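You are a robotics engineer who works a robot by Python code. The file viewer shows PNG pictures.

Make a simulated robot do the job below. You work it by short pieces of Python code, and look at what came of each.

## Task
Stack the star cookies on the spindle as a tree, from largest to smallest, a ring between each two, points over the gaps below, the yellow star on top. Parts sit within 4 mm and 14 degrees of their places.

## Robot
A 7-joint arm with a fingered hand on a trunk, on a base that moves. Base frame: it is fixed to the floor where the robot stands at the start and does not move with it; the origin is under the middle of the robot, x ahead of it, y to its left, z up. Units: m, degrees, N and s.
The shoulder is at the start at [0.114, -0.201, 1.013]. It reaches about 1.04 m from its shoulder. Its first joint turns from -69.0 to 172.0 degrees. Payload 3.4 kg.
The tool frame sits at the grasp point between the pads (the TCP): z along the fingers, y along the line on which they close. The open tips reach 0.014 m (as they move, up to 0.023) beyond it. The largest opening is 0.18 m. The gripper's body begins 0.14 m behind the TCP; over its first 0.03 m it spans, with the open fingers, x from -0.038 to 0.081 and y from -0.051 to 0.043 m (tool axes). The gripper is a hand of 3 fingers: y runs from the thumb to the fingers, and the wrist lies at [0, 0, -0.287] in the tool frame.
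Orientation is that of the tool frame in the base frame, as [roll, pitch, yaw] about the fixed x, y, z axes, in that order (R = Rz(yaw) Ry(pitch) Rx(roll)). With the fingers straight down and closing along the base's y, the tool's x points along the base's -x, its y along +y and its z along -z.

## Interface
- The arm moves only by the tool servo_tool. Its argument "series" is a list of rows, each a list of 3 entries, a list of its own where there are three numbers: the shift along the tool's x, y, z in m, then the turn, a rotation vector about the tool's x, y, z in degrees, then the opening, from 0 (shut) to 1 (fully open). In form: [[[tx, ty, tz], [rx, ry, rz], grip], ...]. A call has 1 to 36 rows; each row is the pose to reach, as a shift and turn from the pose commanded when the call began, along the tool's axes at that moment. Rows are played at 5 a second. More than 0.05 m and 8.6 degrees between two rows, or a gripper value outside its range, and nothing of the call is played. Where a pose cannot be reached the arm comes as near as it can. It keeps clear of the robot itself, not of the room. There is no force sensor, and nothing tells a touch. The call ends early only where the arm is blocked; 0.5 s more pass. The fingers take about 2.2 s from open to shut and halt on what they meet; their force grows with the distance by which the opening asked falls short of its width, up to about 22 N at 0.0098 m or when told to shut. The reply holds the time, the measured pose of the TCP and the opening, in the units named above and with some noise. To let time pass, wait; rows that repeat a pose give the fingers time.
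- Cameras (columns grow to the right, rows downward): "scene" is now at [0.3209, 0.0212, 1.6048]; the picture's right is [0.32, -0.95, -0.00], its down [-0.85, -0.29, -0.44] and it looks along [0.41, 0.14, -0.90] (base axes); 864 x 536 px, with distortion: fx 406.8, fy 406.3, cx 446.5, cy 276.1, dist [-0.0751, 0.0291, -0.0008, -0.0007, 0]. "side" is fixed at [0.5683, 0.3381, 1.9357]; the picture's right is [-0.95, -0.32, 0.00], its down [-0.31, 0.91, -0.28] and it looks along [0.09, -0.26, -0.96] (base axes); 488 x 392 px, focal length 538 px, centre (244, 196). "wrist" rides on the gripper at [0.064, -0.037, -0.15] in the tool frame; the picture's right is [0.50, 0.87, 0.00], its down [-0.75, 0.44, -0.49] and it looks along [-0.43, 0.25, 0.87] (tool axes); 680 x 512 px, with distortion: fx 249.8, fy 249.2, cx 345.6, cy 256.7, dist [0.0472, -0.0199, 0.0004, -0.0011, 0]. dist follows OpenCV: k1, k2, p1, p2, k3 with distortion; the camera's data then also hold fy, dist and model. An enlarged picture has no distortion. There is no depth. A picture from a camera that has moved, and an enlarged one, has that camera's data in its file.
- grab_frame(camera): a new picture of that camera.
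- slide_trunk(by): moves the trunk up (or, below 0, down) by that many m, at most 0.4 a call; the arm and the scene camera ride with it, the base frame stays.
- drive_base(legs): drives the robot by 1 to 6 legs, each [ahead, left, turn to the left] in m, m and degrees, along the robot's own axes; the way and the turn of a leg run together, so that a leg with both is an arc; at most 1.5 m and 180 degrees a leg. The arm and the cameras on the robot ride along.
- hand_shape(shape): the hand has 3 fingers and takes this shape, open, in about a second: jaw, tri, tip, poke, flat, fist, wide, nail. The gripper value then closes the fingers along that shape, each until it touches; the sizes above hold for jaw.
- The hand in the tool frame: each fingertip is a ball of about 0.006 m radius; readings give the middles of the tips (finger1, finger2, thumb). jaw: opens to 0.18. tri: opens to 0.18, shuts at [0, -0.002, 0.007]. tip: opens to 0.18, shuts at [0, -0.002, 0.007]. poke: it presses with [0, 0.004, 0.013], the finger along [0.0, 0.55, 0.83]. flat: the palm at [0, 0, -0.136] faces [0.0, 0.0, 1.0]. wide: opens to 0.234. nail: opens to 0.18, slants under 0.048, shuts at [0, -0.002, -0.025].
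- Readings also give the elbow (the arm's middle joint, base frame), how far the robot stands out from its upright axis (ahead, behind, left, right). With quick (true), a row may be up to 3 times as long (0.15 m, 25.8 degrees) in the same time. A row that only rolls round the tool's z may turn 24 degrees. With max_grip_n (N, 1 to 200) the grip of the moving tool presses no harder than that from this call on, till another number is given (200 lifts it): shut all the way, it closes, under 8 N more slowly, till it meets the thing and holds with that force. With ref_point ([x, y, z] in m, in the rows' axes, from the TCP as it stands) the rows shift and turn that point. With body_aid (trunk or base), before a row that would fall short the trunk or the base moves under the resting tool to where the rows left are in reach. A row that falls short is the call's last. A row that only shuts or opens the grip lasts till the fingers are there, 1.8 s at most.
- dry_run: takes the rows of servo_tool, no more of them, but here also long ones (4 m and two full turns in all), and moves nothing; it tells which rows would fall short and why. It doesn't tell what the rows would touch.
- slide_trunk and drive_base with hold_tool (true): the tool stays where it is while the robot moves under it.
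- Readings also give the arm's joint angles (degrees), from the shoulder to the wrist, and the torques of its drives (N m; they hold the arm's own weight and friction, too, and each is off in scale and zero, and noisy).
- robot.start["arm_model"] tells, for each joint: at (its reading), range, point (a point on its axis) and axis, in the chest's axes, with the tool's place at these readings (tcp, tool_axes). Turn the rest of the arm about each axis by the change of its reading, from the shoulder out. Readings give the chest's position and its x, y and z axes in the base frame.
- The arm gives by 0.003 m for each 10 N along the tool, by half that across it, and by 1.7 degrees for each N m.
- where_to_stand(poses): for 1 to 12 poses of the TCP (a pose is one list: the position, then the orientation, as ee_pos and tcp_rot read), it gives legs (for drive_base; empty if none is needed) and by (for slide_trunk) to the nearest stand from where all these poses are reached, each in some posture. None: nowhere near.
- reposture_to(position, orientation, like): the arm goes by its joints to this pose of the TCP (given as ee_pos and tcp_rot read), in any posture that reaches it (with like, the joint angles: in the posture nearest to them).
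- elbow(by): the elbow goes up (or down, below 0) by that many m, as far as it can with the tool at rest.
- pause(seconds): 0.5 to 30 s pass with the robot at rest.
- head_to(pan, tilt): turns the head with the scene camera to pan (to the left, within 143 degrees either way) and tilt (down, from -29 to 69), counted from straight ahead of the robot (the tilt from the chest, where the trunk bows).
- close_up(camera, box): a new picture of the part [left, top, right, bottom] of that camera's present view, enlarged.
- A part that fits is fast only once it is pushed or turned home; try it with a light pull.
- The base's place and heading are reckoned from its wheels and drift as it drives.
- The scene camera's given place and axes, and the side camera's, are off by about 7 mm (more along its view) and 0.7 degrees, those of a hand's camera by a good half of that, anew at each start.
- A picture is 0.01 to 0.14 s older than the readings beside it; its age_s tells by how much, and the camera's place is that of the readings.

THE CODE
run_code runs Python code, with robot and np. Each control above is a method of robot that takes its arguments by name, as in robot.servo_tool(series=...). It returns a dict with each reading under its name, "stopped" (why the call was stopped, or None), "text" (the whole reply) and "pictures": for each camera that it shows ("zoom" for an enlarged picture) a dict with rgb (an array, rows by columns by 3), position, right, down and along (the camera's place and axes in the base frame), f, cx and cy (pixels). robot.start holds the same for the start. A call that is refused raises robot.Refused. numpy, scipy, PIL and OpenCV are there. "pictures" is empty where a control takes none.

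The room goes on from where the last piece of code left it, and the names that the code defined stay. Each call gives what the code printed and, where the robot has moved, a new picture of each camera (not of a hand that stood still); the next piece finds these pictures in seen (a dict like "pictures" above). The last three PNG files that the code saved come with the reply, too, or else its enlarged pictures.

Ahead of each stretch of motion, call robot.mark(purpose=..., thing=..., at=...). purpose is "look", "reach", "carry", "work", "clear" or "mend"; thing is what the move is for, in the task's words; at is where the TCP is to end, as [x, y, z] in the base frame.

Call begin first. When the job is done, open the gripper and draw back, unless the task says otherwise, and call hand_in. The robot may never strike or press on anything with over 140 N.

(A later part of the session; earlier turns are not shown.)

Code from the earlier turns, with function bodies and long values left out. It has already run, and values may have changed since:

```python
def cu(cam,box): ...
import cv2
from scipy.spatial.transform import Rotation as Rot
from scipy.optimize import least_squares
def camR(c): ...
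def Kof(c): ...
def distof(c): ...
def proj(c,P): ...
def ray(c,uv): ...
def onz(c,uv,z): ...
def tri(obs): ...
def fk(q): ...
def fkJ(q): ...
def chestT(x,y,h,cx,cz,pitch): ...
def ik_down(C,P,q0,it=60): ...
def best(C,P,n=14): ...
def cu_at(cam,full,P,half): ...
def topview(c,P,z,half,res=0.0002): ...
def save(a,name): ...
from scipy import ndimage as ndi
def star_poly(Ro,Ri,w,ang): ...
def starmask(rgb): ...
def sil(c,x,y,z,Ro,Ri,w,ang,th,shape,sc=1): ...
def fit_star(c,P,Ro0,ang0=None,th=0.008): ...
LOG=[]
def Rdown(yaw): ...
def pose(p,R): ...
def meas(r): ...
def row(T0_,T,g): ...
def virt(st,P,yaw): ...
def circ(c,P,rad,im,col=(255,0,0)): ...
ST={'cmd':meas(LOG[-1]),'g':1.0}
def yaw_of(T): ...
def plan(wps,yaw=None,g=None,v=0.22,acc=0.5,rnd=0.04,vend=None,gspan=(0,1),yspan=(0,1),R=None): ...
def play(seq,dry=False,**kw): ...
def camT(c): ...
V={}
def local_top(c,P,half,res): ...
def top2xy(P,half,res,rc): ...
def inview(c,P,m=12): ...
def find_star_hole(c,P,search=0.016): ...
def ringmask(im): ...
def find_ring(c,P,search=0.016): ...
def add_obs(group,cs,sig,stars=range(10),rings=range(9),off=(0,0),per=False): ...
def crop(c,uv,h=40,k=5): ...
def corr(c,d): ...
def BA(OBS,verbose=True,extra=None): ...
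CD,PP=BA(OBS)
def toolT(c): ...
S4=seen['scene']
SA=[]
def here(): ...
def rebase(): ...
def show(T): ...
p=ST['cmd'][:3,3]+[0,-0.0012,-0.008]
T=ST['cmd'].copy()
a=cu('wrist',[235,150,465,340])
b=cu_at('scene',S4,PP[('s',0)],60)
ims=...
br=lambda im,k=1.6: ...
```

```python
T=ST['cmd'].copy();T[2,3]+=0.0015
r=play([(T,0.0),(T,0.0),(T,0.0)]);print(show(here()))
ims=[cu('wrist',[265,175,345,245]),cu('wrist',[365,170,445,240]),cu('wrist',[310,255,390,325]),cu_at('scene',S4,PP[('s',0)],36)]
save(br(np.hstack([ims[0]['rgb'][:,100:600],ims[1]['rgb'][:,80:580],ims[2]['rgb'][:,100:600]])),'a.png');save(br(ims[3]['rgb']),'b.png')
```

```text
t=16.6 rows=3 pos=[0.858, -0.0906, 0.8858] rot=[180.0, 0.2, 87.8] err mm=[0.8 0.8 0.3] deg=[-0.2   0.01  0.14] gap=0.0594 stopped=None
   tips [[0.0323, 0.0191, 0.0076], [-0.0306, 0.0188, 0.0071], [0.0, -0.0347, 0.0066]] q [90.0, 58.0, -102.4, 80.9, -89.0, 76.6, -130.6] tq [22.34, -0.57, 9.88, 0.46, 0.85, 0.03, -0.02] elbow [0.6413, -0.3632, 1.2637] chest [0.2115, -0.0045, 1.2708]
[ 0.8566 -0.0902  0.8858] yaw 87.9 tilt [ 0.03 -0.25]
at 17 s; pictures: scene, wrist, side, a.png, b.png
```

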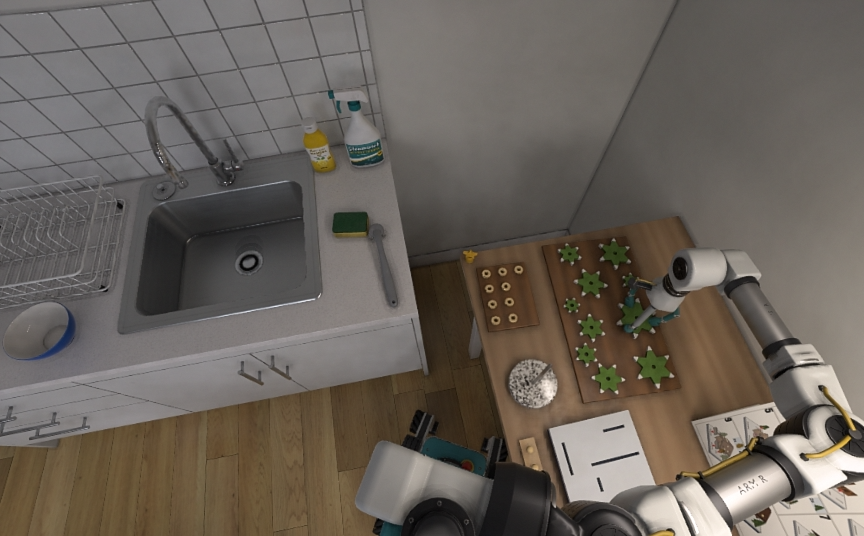

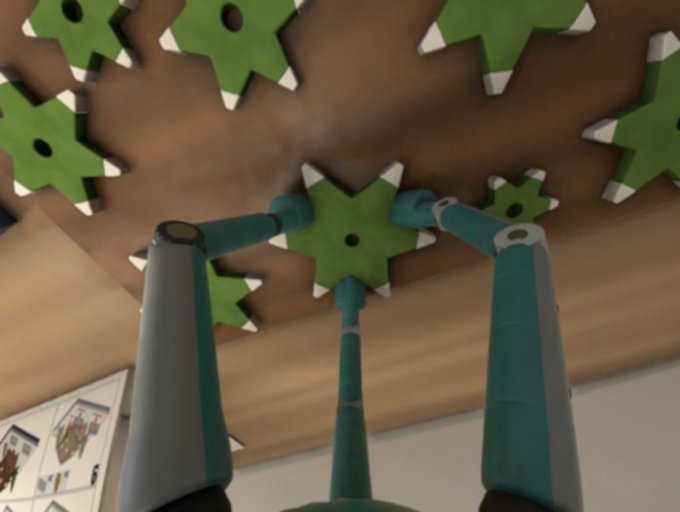

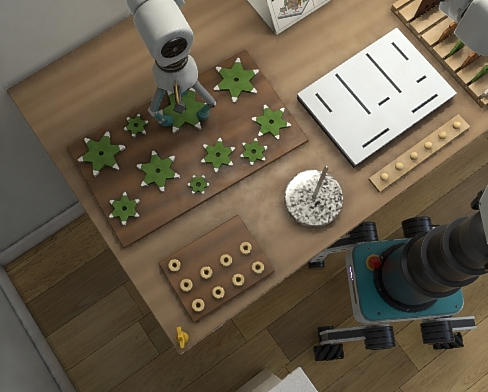

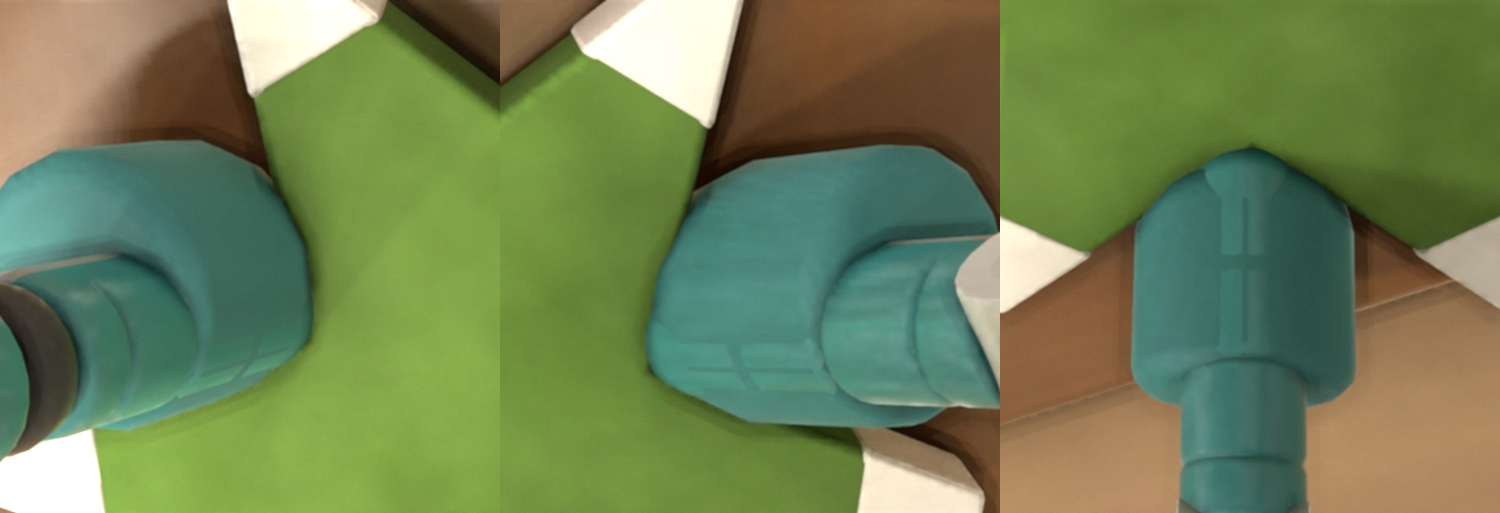

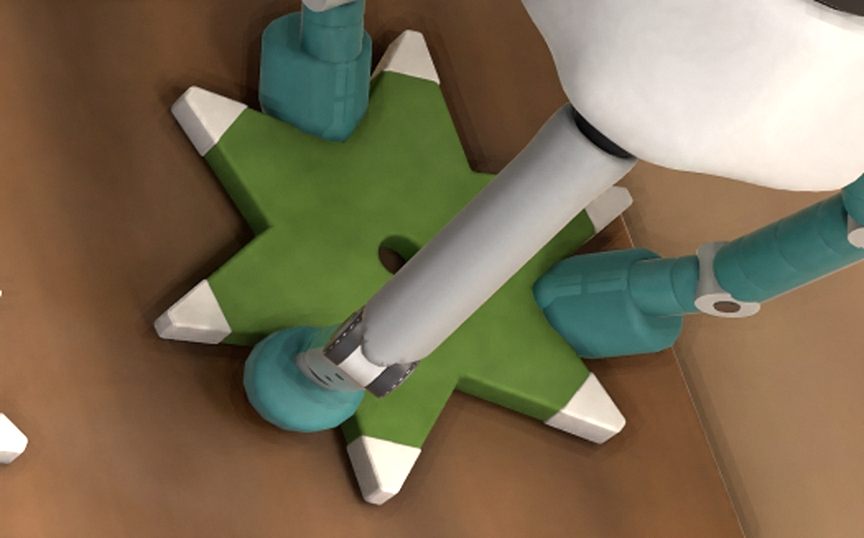

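```python
SP=PP[('tip',0)].copy()
def hole_in_tool(zt,box=[290,185,410,290]):
    c=cu('wrist',box);T=toolT(c);cc=corr(c,CD['w'])
    P=(T@np.array([0,0,zt,1]))[:3];f=find_star_hole(cc,P,0.008)
    if f is None: return None,c
    return (np.linalg.inv(T)@np.r_[f[0],1])[:3],f[1],c
h0=hole_in_tool(0.0114);print('before lift',h0[0]*1e3,h0[1])
robot.mark(purpose='carry',thing='largest star cookie',at=[float(SP[0]),float(SP[1]),0.93])
p=ST['cmd'][:3,3]
r=play(plan([p+[0,0,0.045]],v=0.08,acc=0.15))
h1=hole_in_tool(0.0114);print('after lift',h1[0]*1e3,h1[1])
a=cu('wrist',[235,150,465,340]);b=cu_at('scene',S4,PP[('s',0)]+[0,0,0.04],50);save(a['rgb'],'a.png');save(b['rgb'],'b.png')
```

```text
before lift [-2.2756  2.1664 11.4116] 0.005295135408432811
t=18.2 rows=6 pos=[0.8568, -0.0909, 0.9301] rot=[180.0, 0.2, 87.8] err mm=[-0.4  0.5 -0.4] deg=[-0.2   0.01  0.14] gap=0.0594 stopped=None
   tips [[0.0317, 0.0189, 0.0075], [-0.0312, 0.0185, 0.0068], [0.0, -0.0347, 0.0066]] q [93.0, 58.7, -100.9, 82.1, -88.2, 81.0, -130.3] tq [22.43, -0.87, 10.52, 0.31, 0.8, 0.12, 0.01] elbow [0.6382, -0.3662, 1.2779] chest [0.21, -0.0039, 1.2753]
after lift [-2.5847  1.42   11.4099] 0.0053213781341178885
at 18 s; pictures: scene, wrist, side, a.png, b.png
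```

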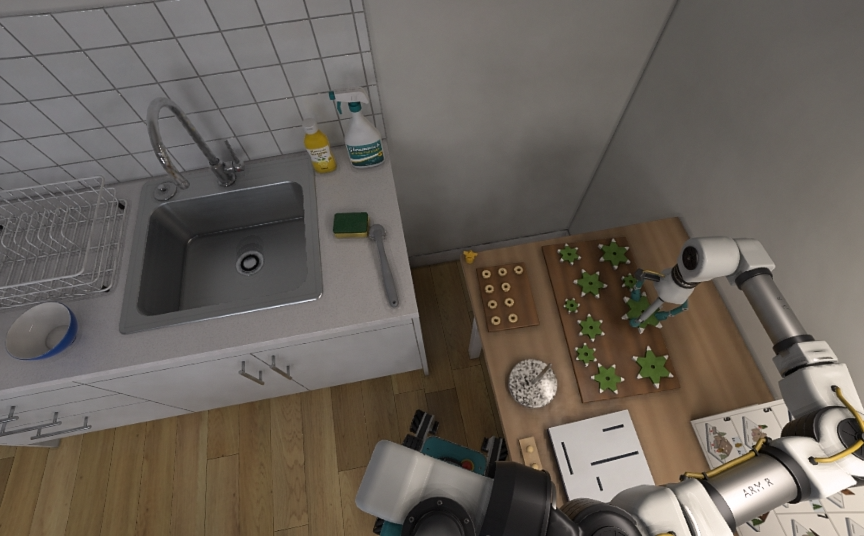

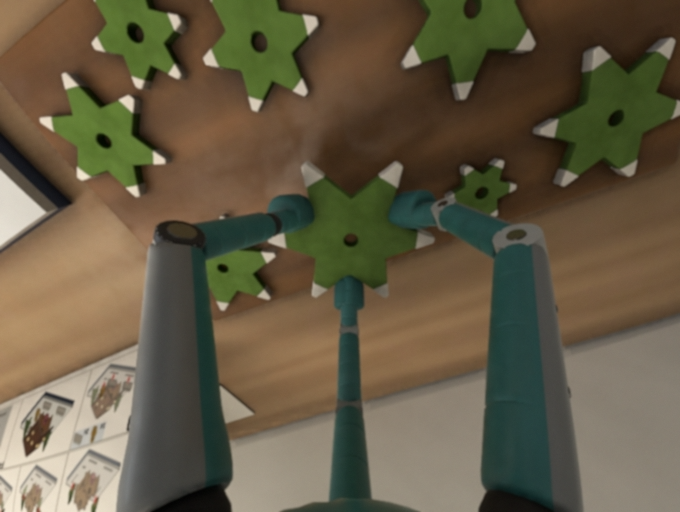

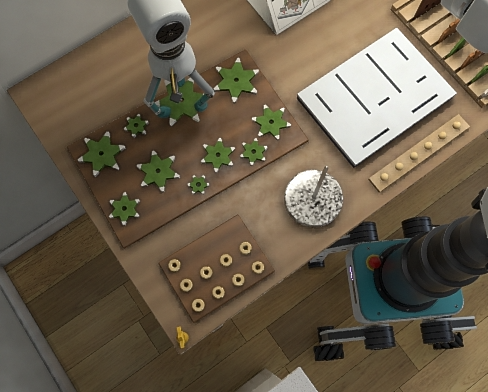

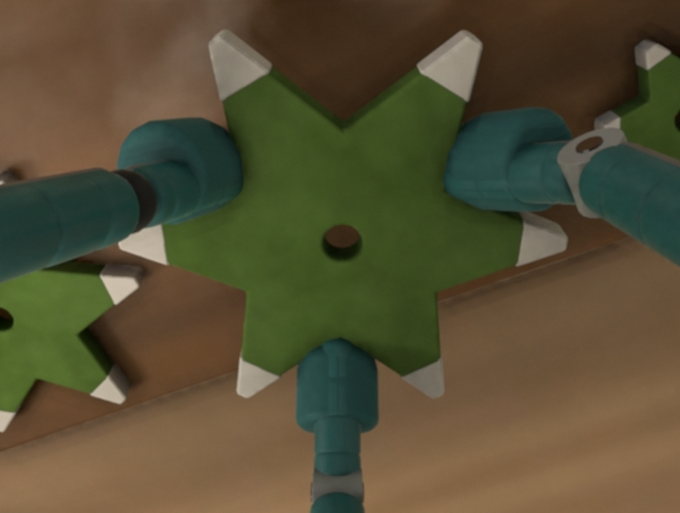

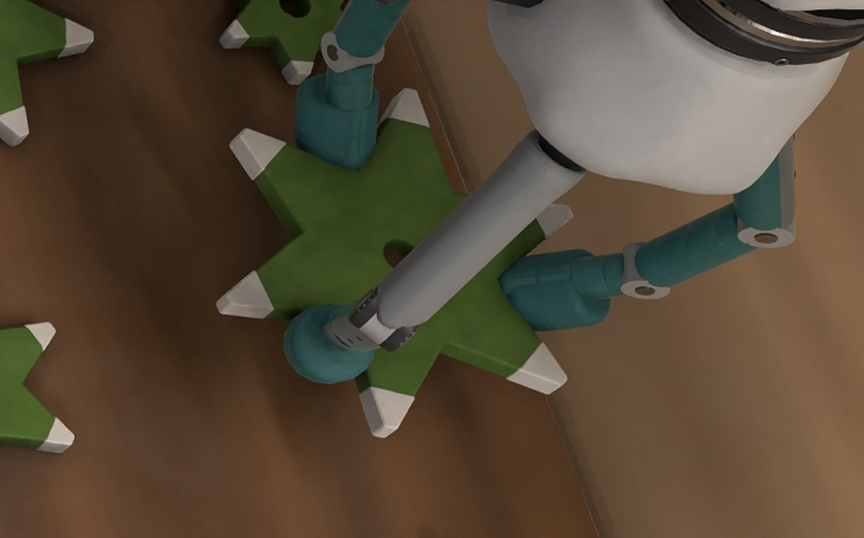

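```python
def tealmask(rgb):
    f=cv2.GaussianBlur(rgb.astype(np.float32),(0,0),1.0);r,g,b=f[...,0],f[...,1],f[...,2]
    return ndi.binary_dilation((g>1.25*r)&(b>1.2*r)&(b>0.7*g),iterations=3)
def star_samples(Ro,Ri,w=0.0015):
    P=star_poly(Ro,Ri,w,0);pts=[];nr=[]
    for k in range(6):
        for a,b in ((P[3*k+1],P[3*k+2]),(P[3*k+2],P[(3*k+3)%18])):
            d=(b-a)/np.linalg.norm(b-a);n=np.array([d[1],-d[0]])
            for t in np.linspace(0.1,0.9,12): pts.append(a+(b-a)*t);nr.append(n)
    t=np.linspace(0,2*np.pi,36,endpoint=False)
    for a in t: u=np.array([np.cos(a),np.sin(a)]);pts.append(u*0.00515);nr.append(-u)
    return np.c_[np.array(pts),np.zeros(len(pts))],np.c_[np.array(nr),np.zeros(len(pts))]
def edge_fit(c,frame,p0,free,samples,ranges=(0.003,0.002,0.001,0.0007),prior=None,draw=None,minc=10):
    """p = x,y,z,ang,tiltx,tilty,+shape ; frame: 4x4 with z up"""
    img=cv2.GaussianBlur(c['rgb'].astype(np.float32),(0,0),0.8);tm=tealmask(c['rgb']);H,Wd=tm.shape
    p=np.array(p0,float)
    def model(p):
        S,N=samples(*p[6:]);R=Rot.from_euler('ZYX',[0,p[5],p[4]],degrees=True).as_matrix()@Rot.from_euler('z',p[3],degrees=True).as_matrix()
        R=frame[:3,:3]@R;return S@R.T+frame[:3,:3]@p[:3]+frame[:3,3],N@R.T
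    sc=np.array([1e-3]*3+[1,1,1]+[1e-3]*(len(p)-6))
    for rg in ranges:
        S,N=model(p);ts=np.arange(-rg-0.0005,rg+0.00051,0.00005)
        uv=proj(c,(S[:,None]+N[:,None]*ts[None,:,None]).reshape(-1,3)).reshape(len(S),len(ts),2)
        ok=(uv[...,0].min(1)>1)&(uv[...,0].max(1)<Wd-2)&(uv[...,1].min(1)>1)&(uv[...,1].max(1)<H-2)
        pr=np.stack([ndi.map_coordinates(img[...,j],[uv[...,1],uv[...,0]],order=1,mode='nearest') for j in range(3)],-1)
        ok&=~ndi.map_coordinates(tm.astype(np.uint8),[uv[...,1],uv[...,0]],order=0,mode='nearest').any(1)
        gr=np.linalg.norm(pr[:,12:]-pr[:,:-12],axis=2);gr=ndi.gaussian_filter1d(gr,1.5,axis=1);tt=ts[6:-6]
        # first strong edge from the inside
        k=np.zeros(len(S),int)
        for i in range(len(S)):
            g=gr[i];pk=[j for j in range(1,len(g)-1) if g[j]>=g[j-1] and g[j]>=g[j+1] and g[j]>max(minc,0.35*g.max())]
            if pk:k[i]=pk[0]
            else: ok[i]=False
        E=uv[np.arange(len(S)),k+6]
        def res(x):
            q=p.copy();q[free]=x*sc[free];S,N=model(q);a=proj(c,S[ok]);n=proj(c,S[ok]+N[ok]*0.001)-a
            # distance along the projected normal, in mm
            r_=((E[ok]-a)*n).sum(1)/(n*n).sum(1)
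            return r_ if prior is None else np.r_[r_,prior(q)]
        f=least_squares(res,p[free]/sc[free],loss='cauchy',f_scale=max(0.15,rg*150));p[free]=f.x*sc[free]
    r_=f.fun[:ok.sum()];inl=(np.abs(r_)<0.3).sum()
    if draw:
        im=np.ascontiguousarray(c['rgb']).copy();a=proj(c,model(p)[0])
        for q,o in zip(a,ok): cv2.circle(im,(int(q[0]*16),int(q[1]*16)),24,(255,0,0) if o else (0,0,255),-1,cv2.LINE_AA,4)
        save(im,draw)
    return p,int(inl),int(ok.sum())
FLIP=pose([0,0,0],np.diag([1,-1,-1.]))   # hand frame with z up
I4=np.eye(4)
def fmt(p): return np.round(np.r_[p[:3]*1e3,p[3:6],p[6:]*1e3],2)
for c in (V['w4'][0],V['w5'][0],V['w6'][0]):
    p,n,m=edge_fit(corr(c,CD['w']),I4,[*PP[('s',0)],SA[0],0,0,0.058,0.0293],[0,1,3,6,7],star_samples);print(fmt(p),n,m)
SH={0:p[6:]}
p,n,m=edge_fit(corr(a,CD['w']),toolT(a)@FLIP,[-0.002,-0.001,-0.0095,0,0,0,*SH[0]],[0,1,2,3,4,5],star_samples,draw='a.png');print(fmt(p),n,m)
p,n,m=edge_fit(corr(a,CD['w']),toolT(a)@FLIP,[-0.002,-0.001,-0.0095,0,0,0,*SH[0]],[0,1,2,3],star_samples);print(fmt(p),n,m)
```

```text
[857.33 -90.2  874.42  27.76   0.     0.    59.3   29.27] 163 174
[856.6  -88.64 874.42  27.78   0.     0.    59.05  29.14] 169 180
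[859.12 -89.2  874.42  27.78   0.     0.    59.2   29.19] 167 180
[-1.36 -0.73 -8.51 -0.27  0.32 -0.44 59.2  29.19] 108 140
[-1.55 -0.83 -9.04 -0.26  0.    0.   59.2  29.19] 107 140
at 18 s; pictures: a.png
```

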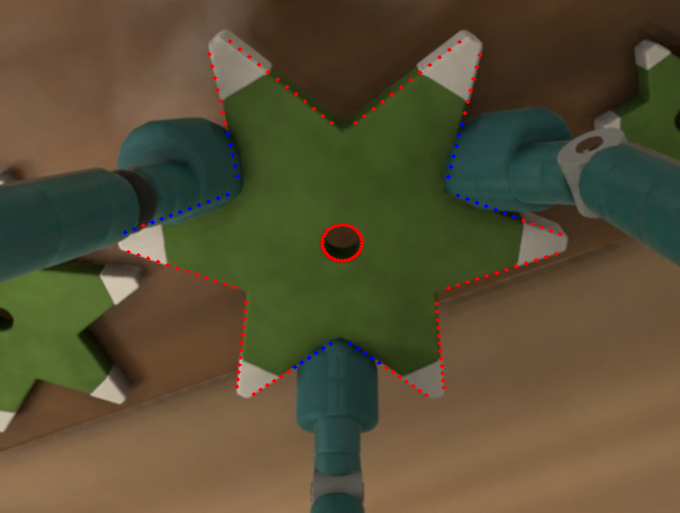

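```python
rebase();yaw=yaw_of(ST['cmd']);az=np.radians(yaw+30)
view=np.r_[SP[:2]-0.04*np.array([np.cos(az),np.sin(az)]),1.093]
seq=plan([[0.83,-0.086,1.02],[0.68,-0.055,1.095],view],rnd=0.08)
print(play(seq,dry=True))
r=play(seq);print(show(here()))
a=cu('wrist',[235,110,465,320]);S5=robot.grab_frame(camera='scene')['pictures']['scene'];b=cu_at('scene',S5,[SP[0],SP[1],1.02],72);save(a['rgb'],'a.png');save(b['rgb'],'b.png')
```

```text
every row is in reach
fingertips at the last pose, as now bent (base frame): [[0.576, 0.001, 1.087], [0.573, -0.061, 1.087], [0.522, -0.028, 1.087]]
t=21.0 rows=11 pos=[0.5552, -0.0286, 1.0934] rot=[180.0, 0.0, 87.8] err mm=[0.1 0.  0.4] deg=[0.   0.   0.14] gap=0.059 stopped=None
   tips [[0.0317, 0.0172, 0.0068], [-0.0316, 0.017, 0.0074], [0.0, -0.0349, 0.0072]] q [112.3, 58.8, -93.4, 130.8, -72.5, 94.1, -81.2] tq [15.2, -4.07, 8.1, -2.14, 0.83, 0.0, -0.03] elbow [0.6258, -0.3738, 1.3464] chest [0.2093, -0.0045, 1.2689]
[ 0.5558 -0.0291  1.0915] yaw 87.8 tilt [ 0.04 -0.07]
at 21 s; pictures: scene, wrist, side, a.png, b.png
```

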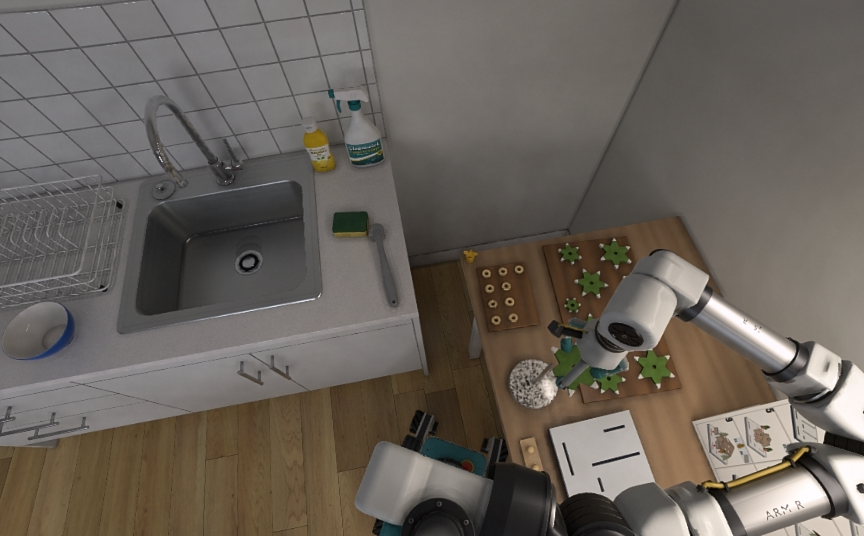

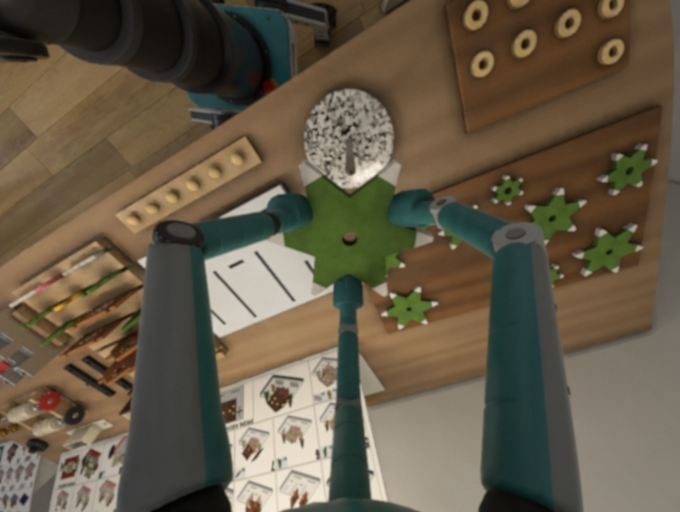

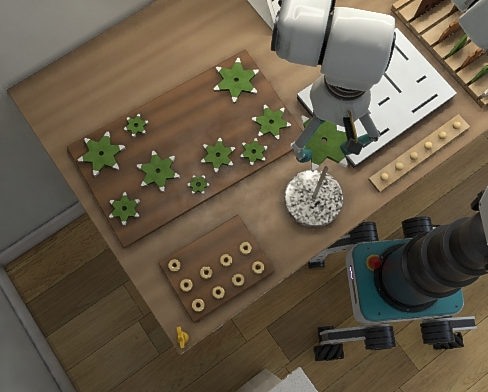

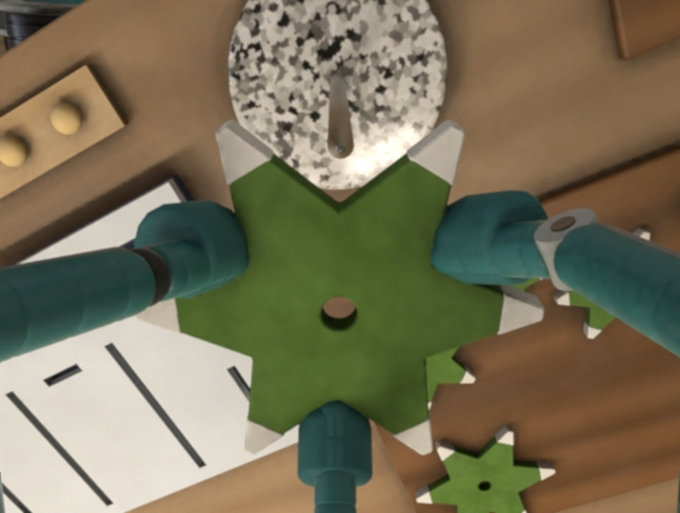

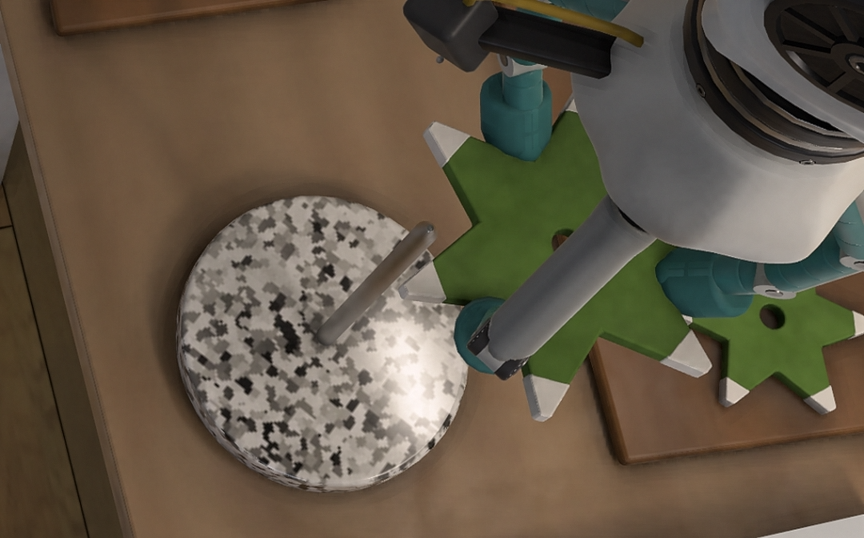

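```python
t=cu('wrist',[295,115,405,200]);tc=corr(t,CD['w']);V['w7']=[a,t]
def draw_spindle(c,S,name,zs=(1.0538,1.03,1.0,0.95,0.8768),k=1):
    im=np.ascontiguousarray(c['rgb']).copy();th=np.linspace(0,2*np.pi,40)
    for z in zs:
        uv=proj(c,np.c_[S[0]+0.004*np.cos(th),S[1]+0.004*np.sin(th),np.full(40,z)])
        cv2.polylines(im,[np.round(uv*16).astype(np.int32)],True,(255,0,0),1,cv2.LINE_AA,4)
    uv=proj(c,[S[0],S[1],1.058])[0];cv2.circle(im,(int(uv[0]*16),int(uv[1]*16)),24,(0,0,255),-1,cv2.LINE_AA,4)
    save(im,name)
draw_spindle(tc,SP,'a.png')
p,n,m=edge_fit(corr(a,CD['w']),toolT(a)@FLIP,[-0.002,-0.001,-0.0095,0,0,0,*SH[0]],[0,1,2,3,4,5],star_samples);print(fmt(p),n,m)
p,n,m=edge_fit(corr(a,CD['w']),toolT(a)@FLIP,[-0.002,-0.001,-0.0095,0,0,0,*SH[0]],[0,1,2,3],star_samples);print(fmt(p),n,m)
V['w7']+=[cu('wrist',[480,130,680,290]),cu('wrist',[450,0,640,100]),cu('wrist',[360,270,460,345])]
for i in (1,2,3,6,9):
    for c in V['w7'][2:]:
        c=corr(c,CD['w']);P=PP[('s',i)]
        if inview(c,P,20):
            f=find_star_hole(c,P,0.006)
            if f: print(i,(f[0]-P)*1e3,f[1]);break
draw_spindle(tc,SP,'a.png')
```

```text
[ -1.85   0.04 -10.19  -0.02   0.13  -1.01  59.2   29.19] 114 140
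[ -2.01  -0.12 -10.7   -0.16   0.     0.    59.2   29.19] 106 139
1 [-2.2939  1.6303  0.    ] 0.005072103191473925
2 [-3.8039 -0.1412  0.    ] 0.005022538217321386
3 [-2.5881 -0.1363  0.    ] 0.005042746477668069
6 [-2.5221 -0.6556  0.    ] 0.00504174201613791
9 [-1.6991 -0.1689  0.    ] 0.005089622843733891
at 21 s; pictures: a.png
```

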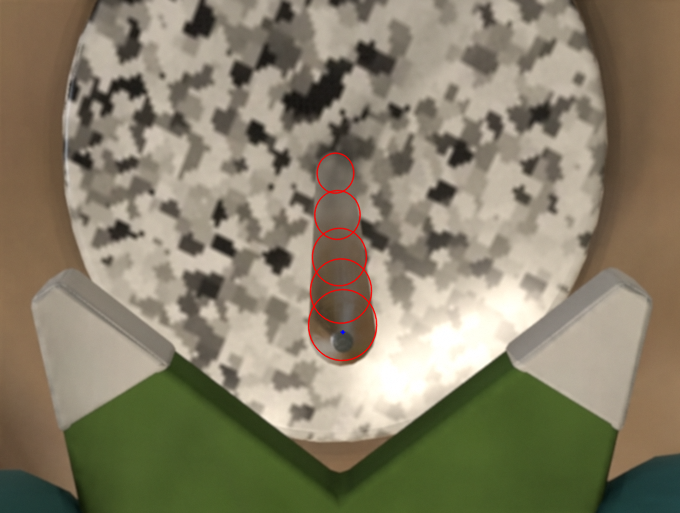

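```python
ims=[cu('wrist',[265,175,345,245]),cu('wrist',[365,170,445,240]),cu('wrist',[310,255,390,325]),cu_at('scene',S5,toolT(a)[:3,3],36)]
save(br(np.hstack([ims[0]['rgb'][:,100:600],ims[1]['rgb'][:,80:580],ims[2]['rgb'][:,100:600]])),'a.png');save(br(ims[3]['rgb']),'b.png')
apex=onz(tc,[(342,341)],1.058)[0];print(apex)
```

```text
[0.537  0.0059 1.058 ]
at 21 s; pictures: a.png, b.png
```

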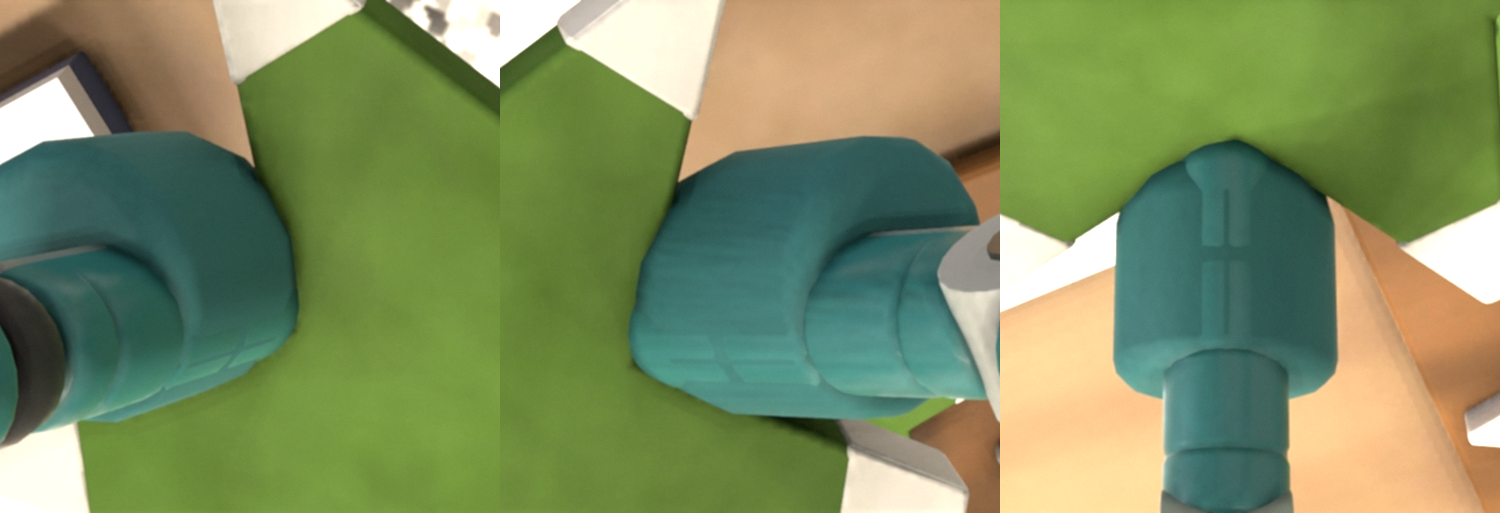

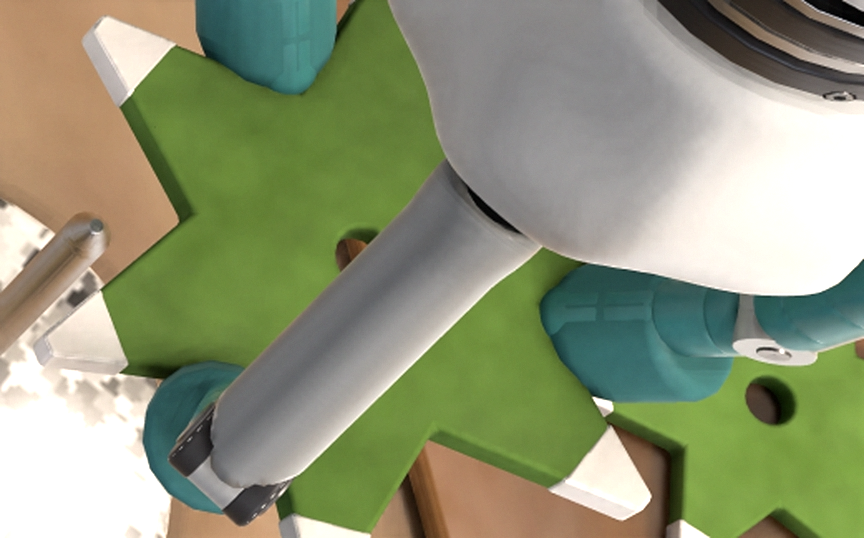

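```python
T=rebase();hw=(T@FLIP@np.array([-0.00195,-0.00005,-0.0105,1]))[:3];d=apex[:2]-hw[:2];print(hw,d)
xy=T[:2,3]+d
seq=plan([[*xy,1.088],[*xy,1.063]],v=0.1,acc=0.25,rnd=0.008,vend=(0.03,0.03))
r=play(seq);print(show(here()))
t=cu('wrist',[295,195,405,280]);save(t['rgb'],'a.png')
a=cu('wrist',[235,150,465,340])
p,n,m=edge_fit(corr(a,CD['w']),toolT(a)@FLIP,[-0.002,0,-0.0105,0,0,0,*SH[0]],[0,1,2,3,4,5],star_samples);print(fmt(p),n,m)
save(t['rgb'],'a.png')
```

```text
[ 0.5558 -0.031   1.081 ] [-0.0188  0.0369]
t=23.2 rows=9 pos=[0.5378, 0.0065, 1.0669] rot=[-179.8, -0.1, 87.7] err mm=[ 0.8 -1.4  3.9] deg=[0.11 0.2  0.04] gap=0.0592 stopped=None
   tips [[0.0319, 0.0165, 0.0066], [-0.0316, 0.017, 0.0074], [0.0, -0.0349, 0.0072]] q [108.7, 51.3, -94.2, 131.0, -75.7, 90.1, -74.1] tq [16.74, -3.33, 8.12, -1.68, 0.38, -0.38, 0.0] elbow [0.652, -0.3236, 1.3479] chest [0.2092, -0.0045, 1.269]
[0.5367 0.0079 1.0641] yaw 87.8 tilt [-0.11  0.01]
[ -1.98   0.53 -10.16   0.03  -0.12  -1.33  59.2   29.19] 113 137
at 23 s; pictures: scene, wrist, side, a.png
```

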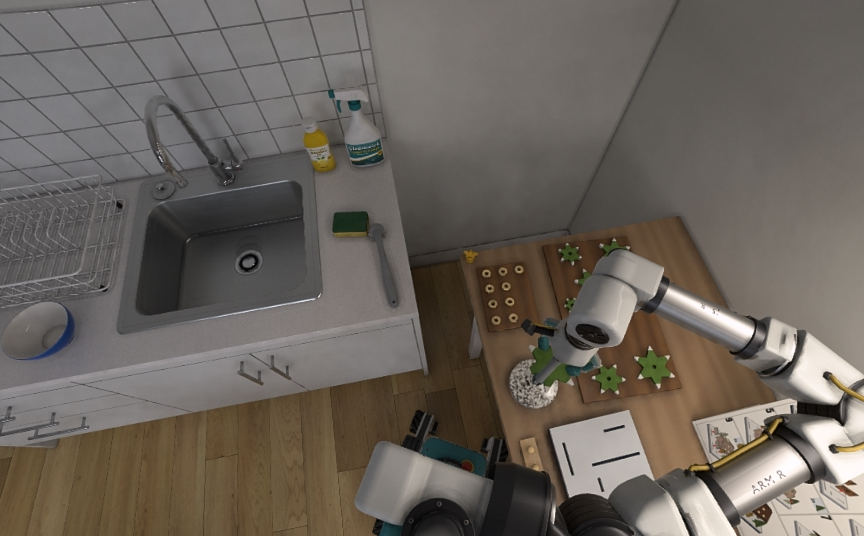

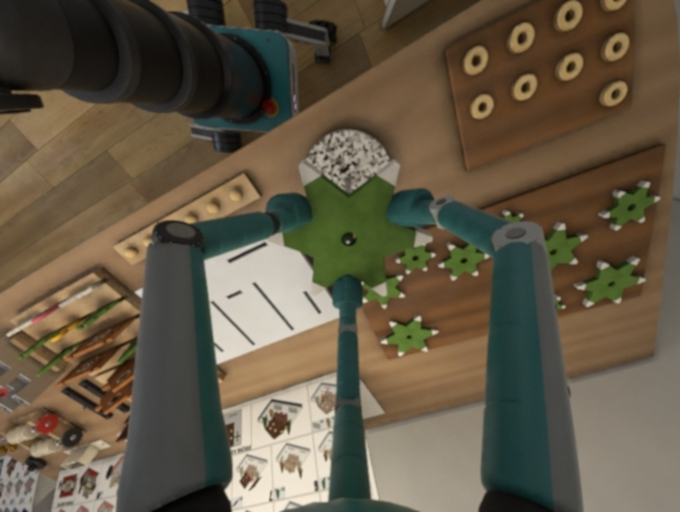

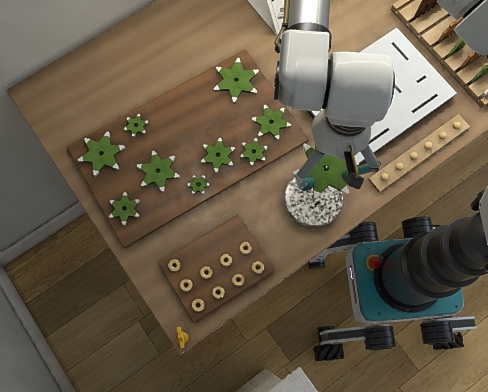

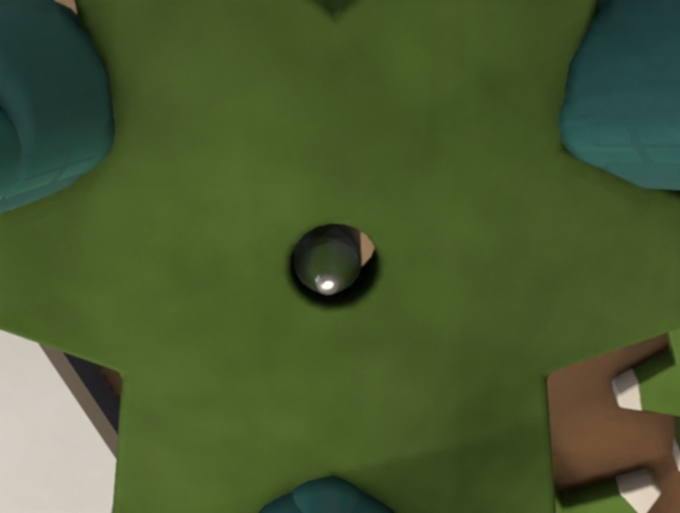

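```python
c0=ST['cmd'][:3,3].copy();az=np.radians(207.8);xy=c0[:2]+0.0016*np.array([np.cos(az),np.sin(az)])
seq=plan([[*xy,1.05],[*xy,0.934]],v=0.08,acc=0.15,rnd=0.005)
r=play(seq);print(show(here()))
a=cu('wrist',[235,150,465,340])
p,n,m=edge_fit(corr(a,CD['w']),toolT(a)@FLIP,[-0.002,0,-0.0105,0,0,0,*SH[0]],[0,1,2,3,4,5],star_samples);print(fmt(p),n,m)
t=cu('wrist',[200,330,500,512]);save(t['rgb'],'b.png');save(a['rgb'],'a.png')
```

```text
t=25.7 rows=11 pos=[0.5353, 0.007, 0.937] rot=[-179.9, -0.1, 87.7] err mm=[-0.3 -0.1  3. ] deg=[0.1  0.1  0.04] gap=0.0591 stopped=None
   tips [[0.0319, 0.0165, 0.0066], [-0.0316, 0.017, 0.0074], [0.0, -0.0349, 0.0072]] q [96.1, 50.2, -103.8, 132.5, -94.7, 80.6, -71.1] tq [15.87, -2.12, 7.37, 2.14, 1.42, -0.49, 0.01] elbow [0.661, -0.3127, 1.2893] chest [0.209, -0.0043, 1.2719]
[0.5355 0.0093 0.9354] yaw 87.9 tilt [-0.07  0.12]
[-1.6   0.01 -9.42  0.16  0.01 -1.   59.2  29.19] 87 126
at 26 s; pictures: scene, wrist, side, b.png, a.png
```

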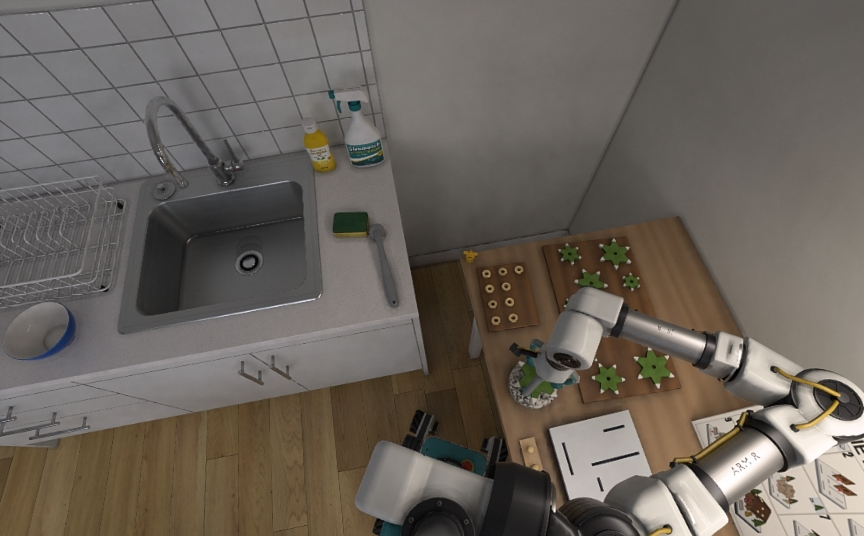

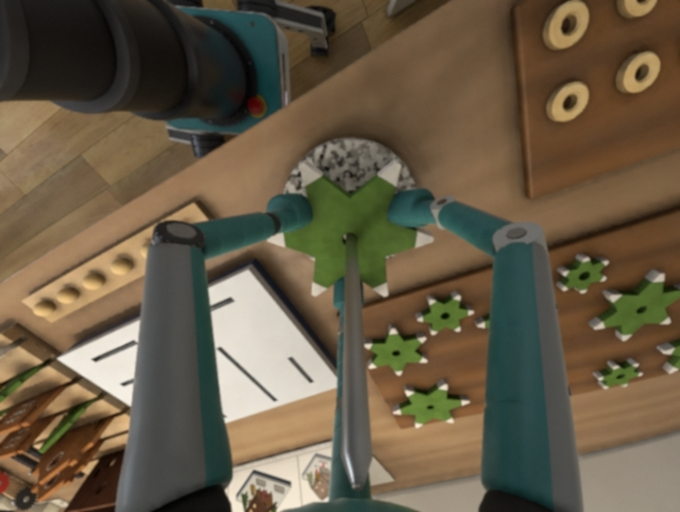

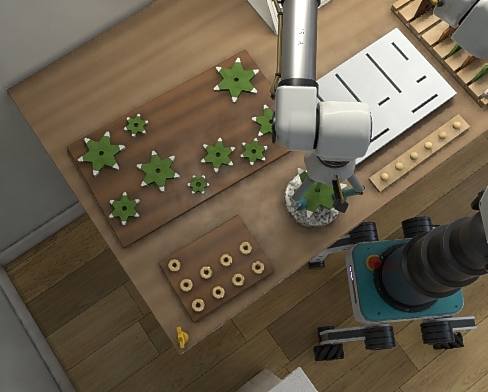

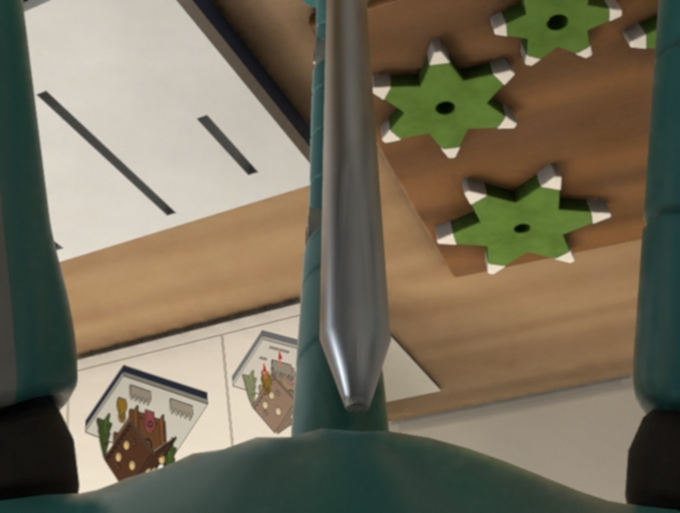

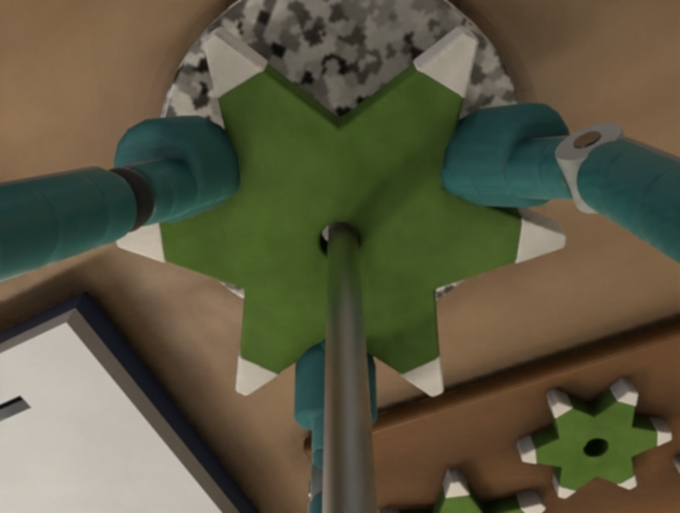

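```python
tc=corr(t,CD['w']);Ti=np.linalg.inv(toolT(t))
for nm,uv in (('apex',(357,408)),('cone base',(355,338)),('palm',(357,431))):
    d=Ti[:3,:3]@ray(tc,uv)[0];o=(Ti@np.r_[tc['position'],1])[:3];s=-(o[:2]@d[:2])/(d[:2]@d[:2]);print(nm,o,(o+s*d)*1e3, 'elev',np.degrees(np.arcsin(d[2])))
```

```text
apex [ 0.0632 -0.039  -0.15  ] [   0.1085    0.1751 -125.1958] elev 18.448470025445953
cone base [ 0.0632 -0.039  -0.15  ] [   0.0989    0.1596 -119.1893] elev 22.5116966028874
palm [ 0.0632 -0.039  -0.15  ] [   0.0773    0.1249 -126.9578] elev 17.216913785567183
at 26 s; pictures: none, as the robot has not moved
```

```python
for c in (V['w5'][0],V['w6'][0]):
    p,n,m=edge_fit(corr(c,CD['w']),toolT(c)@FLIP,[-0.001,0,-0.011,0,0,0,*SH[0]],[0,1,2,3],star_samples);print('star top in hand',fmt(p),n,m)
c0=ST['cmd'][:3,3].copy();az=np.radians(27.8);xy=c0[:2]+0.0008*np.array([np.cos(az),np.sin(az)])
seq=plan([[*xy,c0[2]-0.004]],v=0.02,acc=0.1)
T=seq[-1][0];seq+=[(T,0.0),(T,0.42)]
r=play(seq)
a=cu('wrist',[235,130,465,320]);save(a['rgb'],'a.png')
p,n,m=edge_fit(corr(a,CD['w']),I4,[SP[0],SP[1],0.8848,27.8,0,0,*SH[0]],[0,1,2,3],star_samples,draw='a.png');print(fmt(p),n,m)
```

```text
star top in hand [ -1.53  -0.11 -12.92  -0.03   0.     0.    59.2   29.19] 166 180
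star top in hand [-0.18 -0.13 -8.98  0.03  0.    0.   59.2  29.19] 166 180
t=27.5 rows=4 pos=[0.5362, 0.0074, 0.9327] rot=[-179.8, -0.1, 87.7] err mm=[-0.1 -0.1  2.7] deg=[0.11 0.2  0.04] gap=0.0752 stopped=None
   tips [[0.038, 0.0219, 0.0071], [-0.0378, 0.0225, 0.0065], [-0.0001, -0.0438, 0.0071]] q [95.5, 50.1, -104.0, 132.3, -95.3, 80.3, -71.2] tq [17.47, -0.74, 8.04, 1.1, 0.86, 0.03, -0.04] elbow [0.6655, -0.3133, 1.2829] chest [0.2085, -0.004, 1.2719]
[536.29   7.51 883.74  24.12   0.     0.    59.2   29.19] 103 143
at 28 s; pictures: scene, wrist, side, a.png
```

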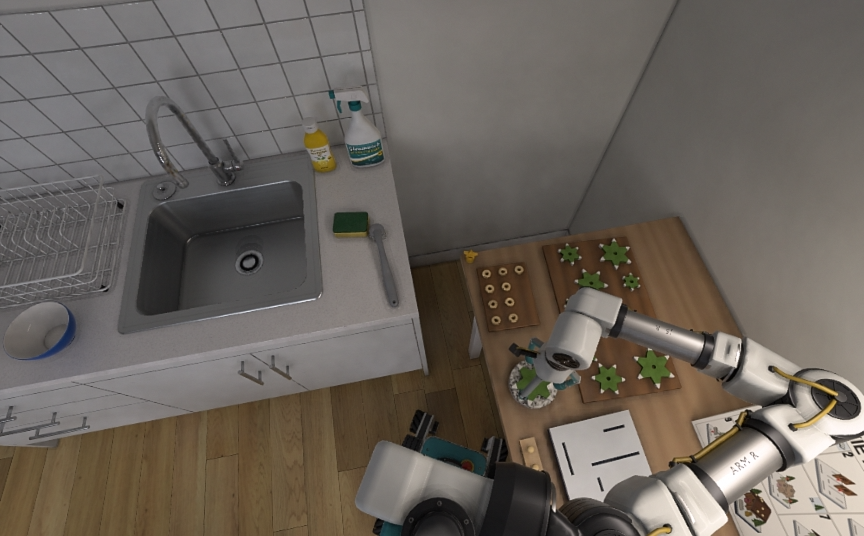

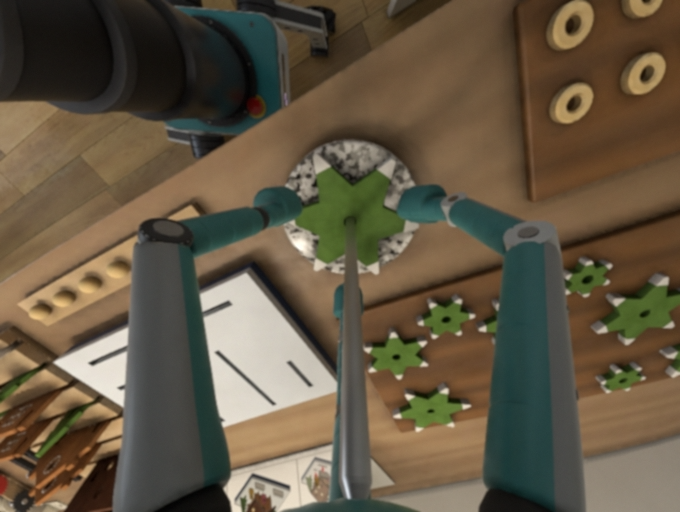

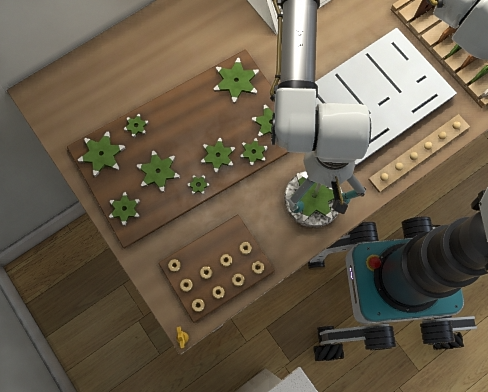

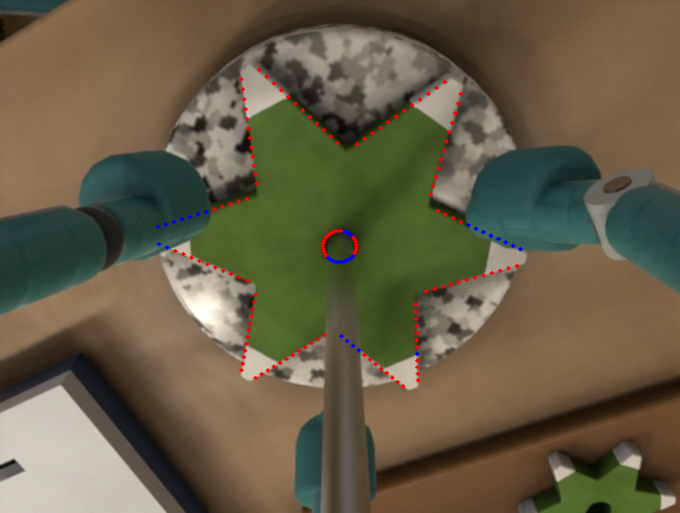

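```python
ANG={0:24.1};LEFT_S=set(range(1,10));LEFT_R=set(range(9))
def wzoom(P,rad):
    W=ST['W'];cc=corr(W,CD['w']);uv=proj(cc,P)[0];d=np.linalg.norm(P-cc['position']);dep=(P-cc['position'])@cc['along']
    hw=max(57,250*rad*d/dep/dep*1.33);hh=hw*512/680
    l=min(max(uv[0]-hw,0),680-2*hw);t=min(max(uv[1]-hh,0),512-2*hh)
    return cu('wrist',[int(round(l)),int(round(t)),int(round(l+2*hw)),int(round(t+2*hh))])
def solve_pose(W,obs,verbose=True):
    c0=corr(W,CD['w']);Tc=camT(c0)
    def res(x):
        T=Tc@pose(x[:3],Rot.from_rotvec(x[3:]).as_matrix());out=[]
        for d,P,s in obs:
            q=T[:3,:3].T@(P-T[:3,3]);dist=np.linalg.norm(q);out.append((q/dist-d)*dist/s)
        return np.r_[np.concatenate(out) if out else [],x[:3]/0.0012,x[3:]/np.radians(0.15)]
    f=least_squares(res,np.zeros(6),loss='soft_l1',f_scale=1.5,x_scale=1e-3)
    Tn=Tc@pose(f.x[:3],Rot.from_rotvec(f.x[3:]).as_matrix())
    G=Tn@np.linalg.inv(Tc);T=G@toolT(W)
    if verbose:
        e=np.array([np.linalg.norm(f.fun[3*i:3*i+3])*o[2] for i,o in enumerate(obs)])
        print(f'loc n={len(obs)} res mm={np.round(e*1e3,1)} shift mm={np.round((T[:3,3]-toolT(W)[:3,3])*1e3,1)} ->',show(T))
    return T,G
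def feat(c,key):
    cc=corr(c,CD['w']);P=PP[key]
    if not inview(cc,P,20): return None
    f=find_star_hole(cc,P,0.006) if key[0]=='s' else find_ring(cc,P,0.006)
    if f is None or (key[0]=='s' and not 0.0046<f[1]<0.0055): return None
    if key[0]=='r':
        m=tealmask(local_top(cc,f[0],0.0145,0.0004))
        if m.any(): return None
    d=camR(cc)@(f[0]-cc['position']);return (d/np.linalg.norm(d),P,0.0002 if key[0]=='s' else 0.0005)
def localize(maxn=10):
    here();W=ST['W'];cc=corr(W,CD['w']);obs=[]
    keys=[('s',i) for i in LEFT_S]+[('r',i) for i in LEFT_R]
    keys=[k for k in keys if inview(cc,PP[k],25) and (PP[k]-cc['position'])@cc['along']>0.55*np.linalg.norm(PP[k]-cc['position'])]
    for k in sorted(keys,key=lambda k:np.linalg.norm(PP[k]-cc['position'])*(1 if k[0]=='s' else 1.3)):
        o=feat(wzoom(PP[k],0.022),k)
        if o: obs.append(o)
        if len(obs)>=maxn:break
    T,G=solve_pose(W,obs);ST['G']=G;ST['T']=T;return T
def wc(c,G=None):
    G=ST['G'] if G is None else G
    cc=corr(c,CD['w']);T=G@camT(cc);cc['position']=T[:3,3];cc['right'],cc['down'],cc['along']=T[:3,0],T[:3,1],T[:3,2];return cc
obs=[o for o in [feat(c,k) for c in V['w7'][2:] for k in PP if k[0] in 'sr' and k!=('s',0)] if o]
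T7,G7=solve_pose(V['w7'][0],obs);print('apex',onz(wc(V['w7'][1],G7),[(342,341)],1.058))
T=localize();print(LOG[-1]['ee_pos'])
p,n,m=edge_fit(wc(a),I4,[SP[0],SP[1],0.8848,24.1,0,0,*SH[0]],[0,1,2,3],star_samples);print(fmt(p),n,m)
t=cu('wrist',[295,430,405,512]);draw_spindle(wc(t),SP,'a.png',zs=(1.052,1.04,1.03))
```

```text
loc n=12 res mm=[0.1 0.1 0.  0.1 0.4 0.1 0.1 0.1 0.1 0.1 0.  0.1] shift mm=[-0.1  0.3  1.4] -> [ 0.5557 -0.0287  1.0929] yaw 87.8 tilt [ 0.21 -0.19]
apex [[0.5371 0.0059 1.058 ]]
loc n=9 res mm=[0.1 0.1 0.  0.1 0.1 0.2 0.1 0.  0.1] shift mm=[-0.  -0.8  0.8] -> [0.5354 0.0094 0.9318] yaw 87.8 tilt [-0.07  0.04]
[0.5362, 0.0074, 0.9327]
[536.37   6.66 884.63  24.1    0.     0.    59.2   29.19] 107 143
at 28 s; pictures: a.png
```

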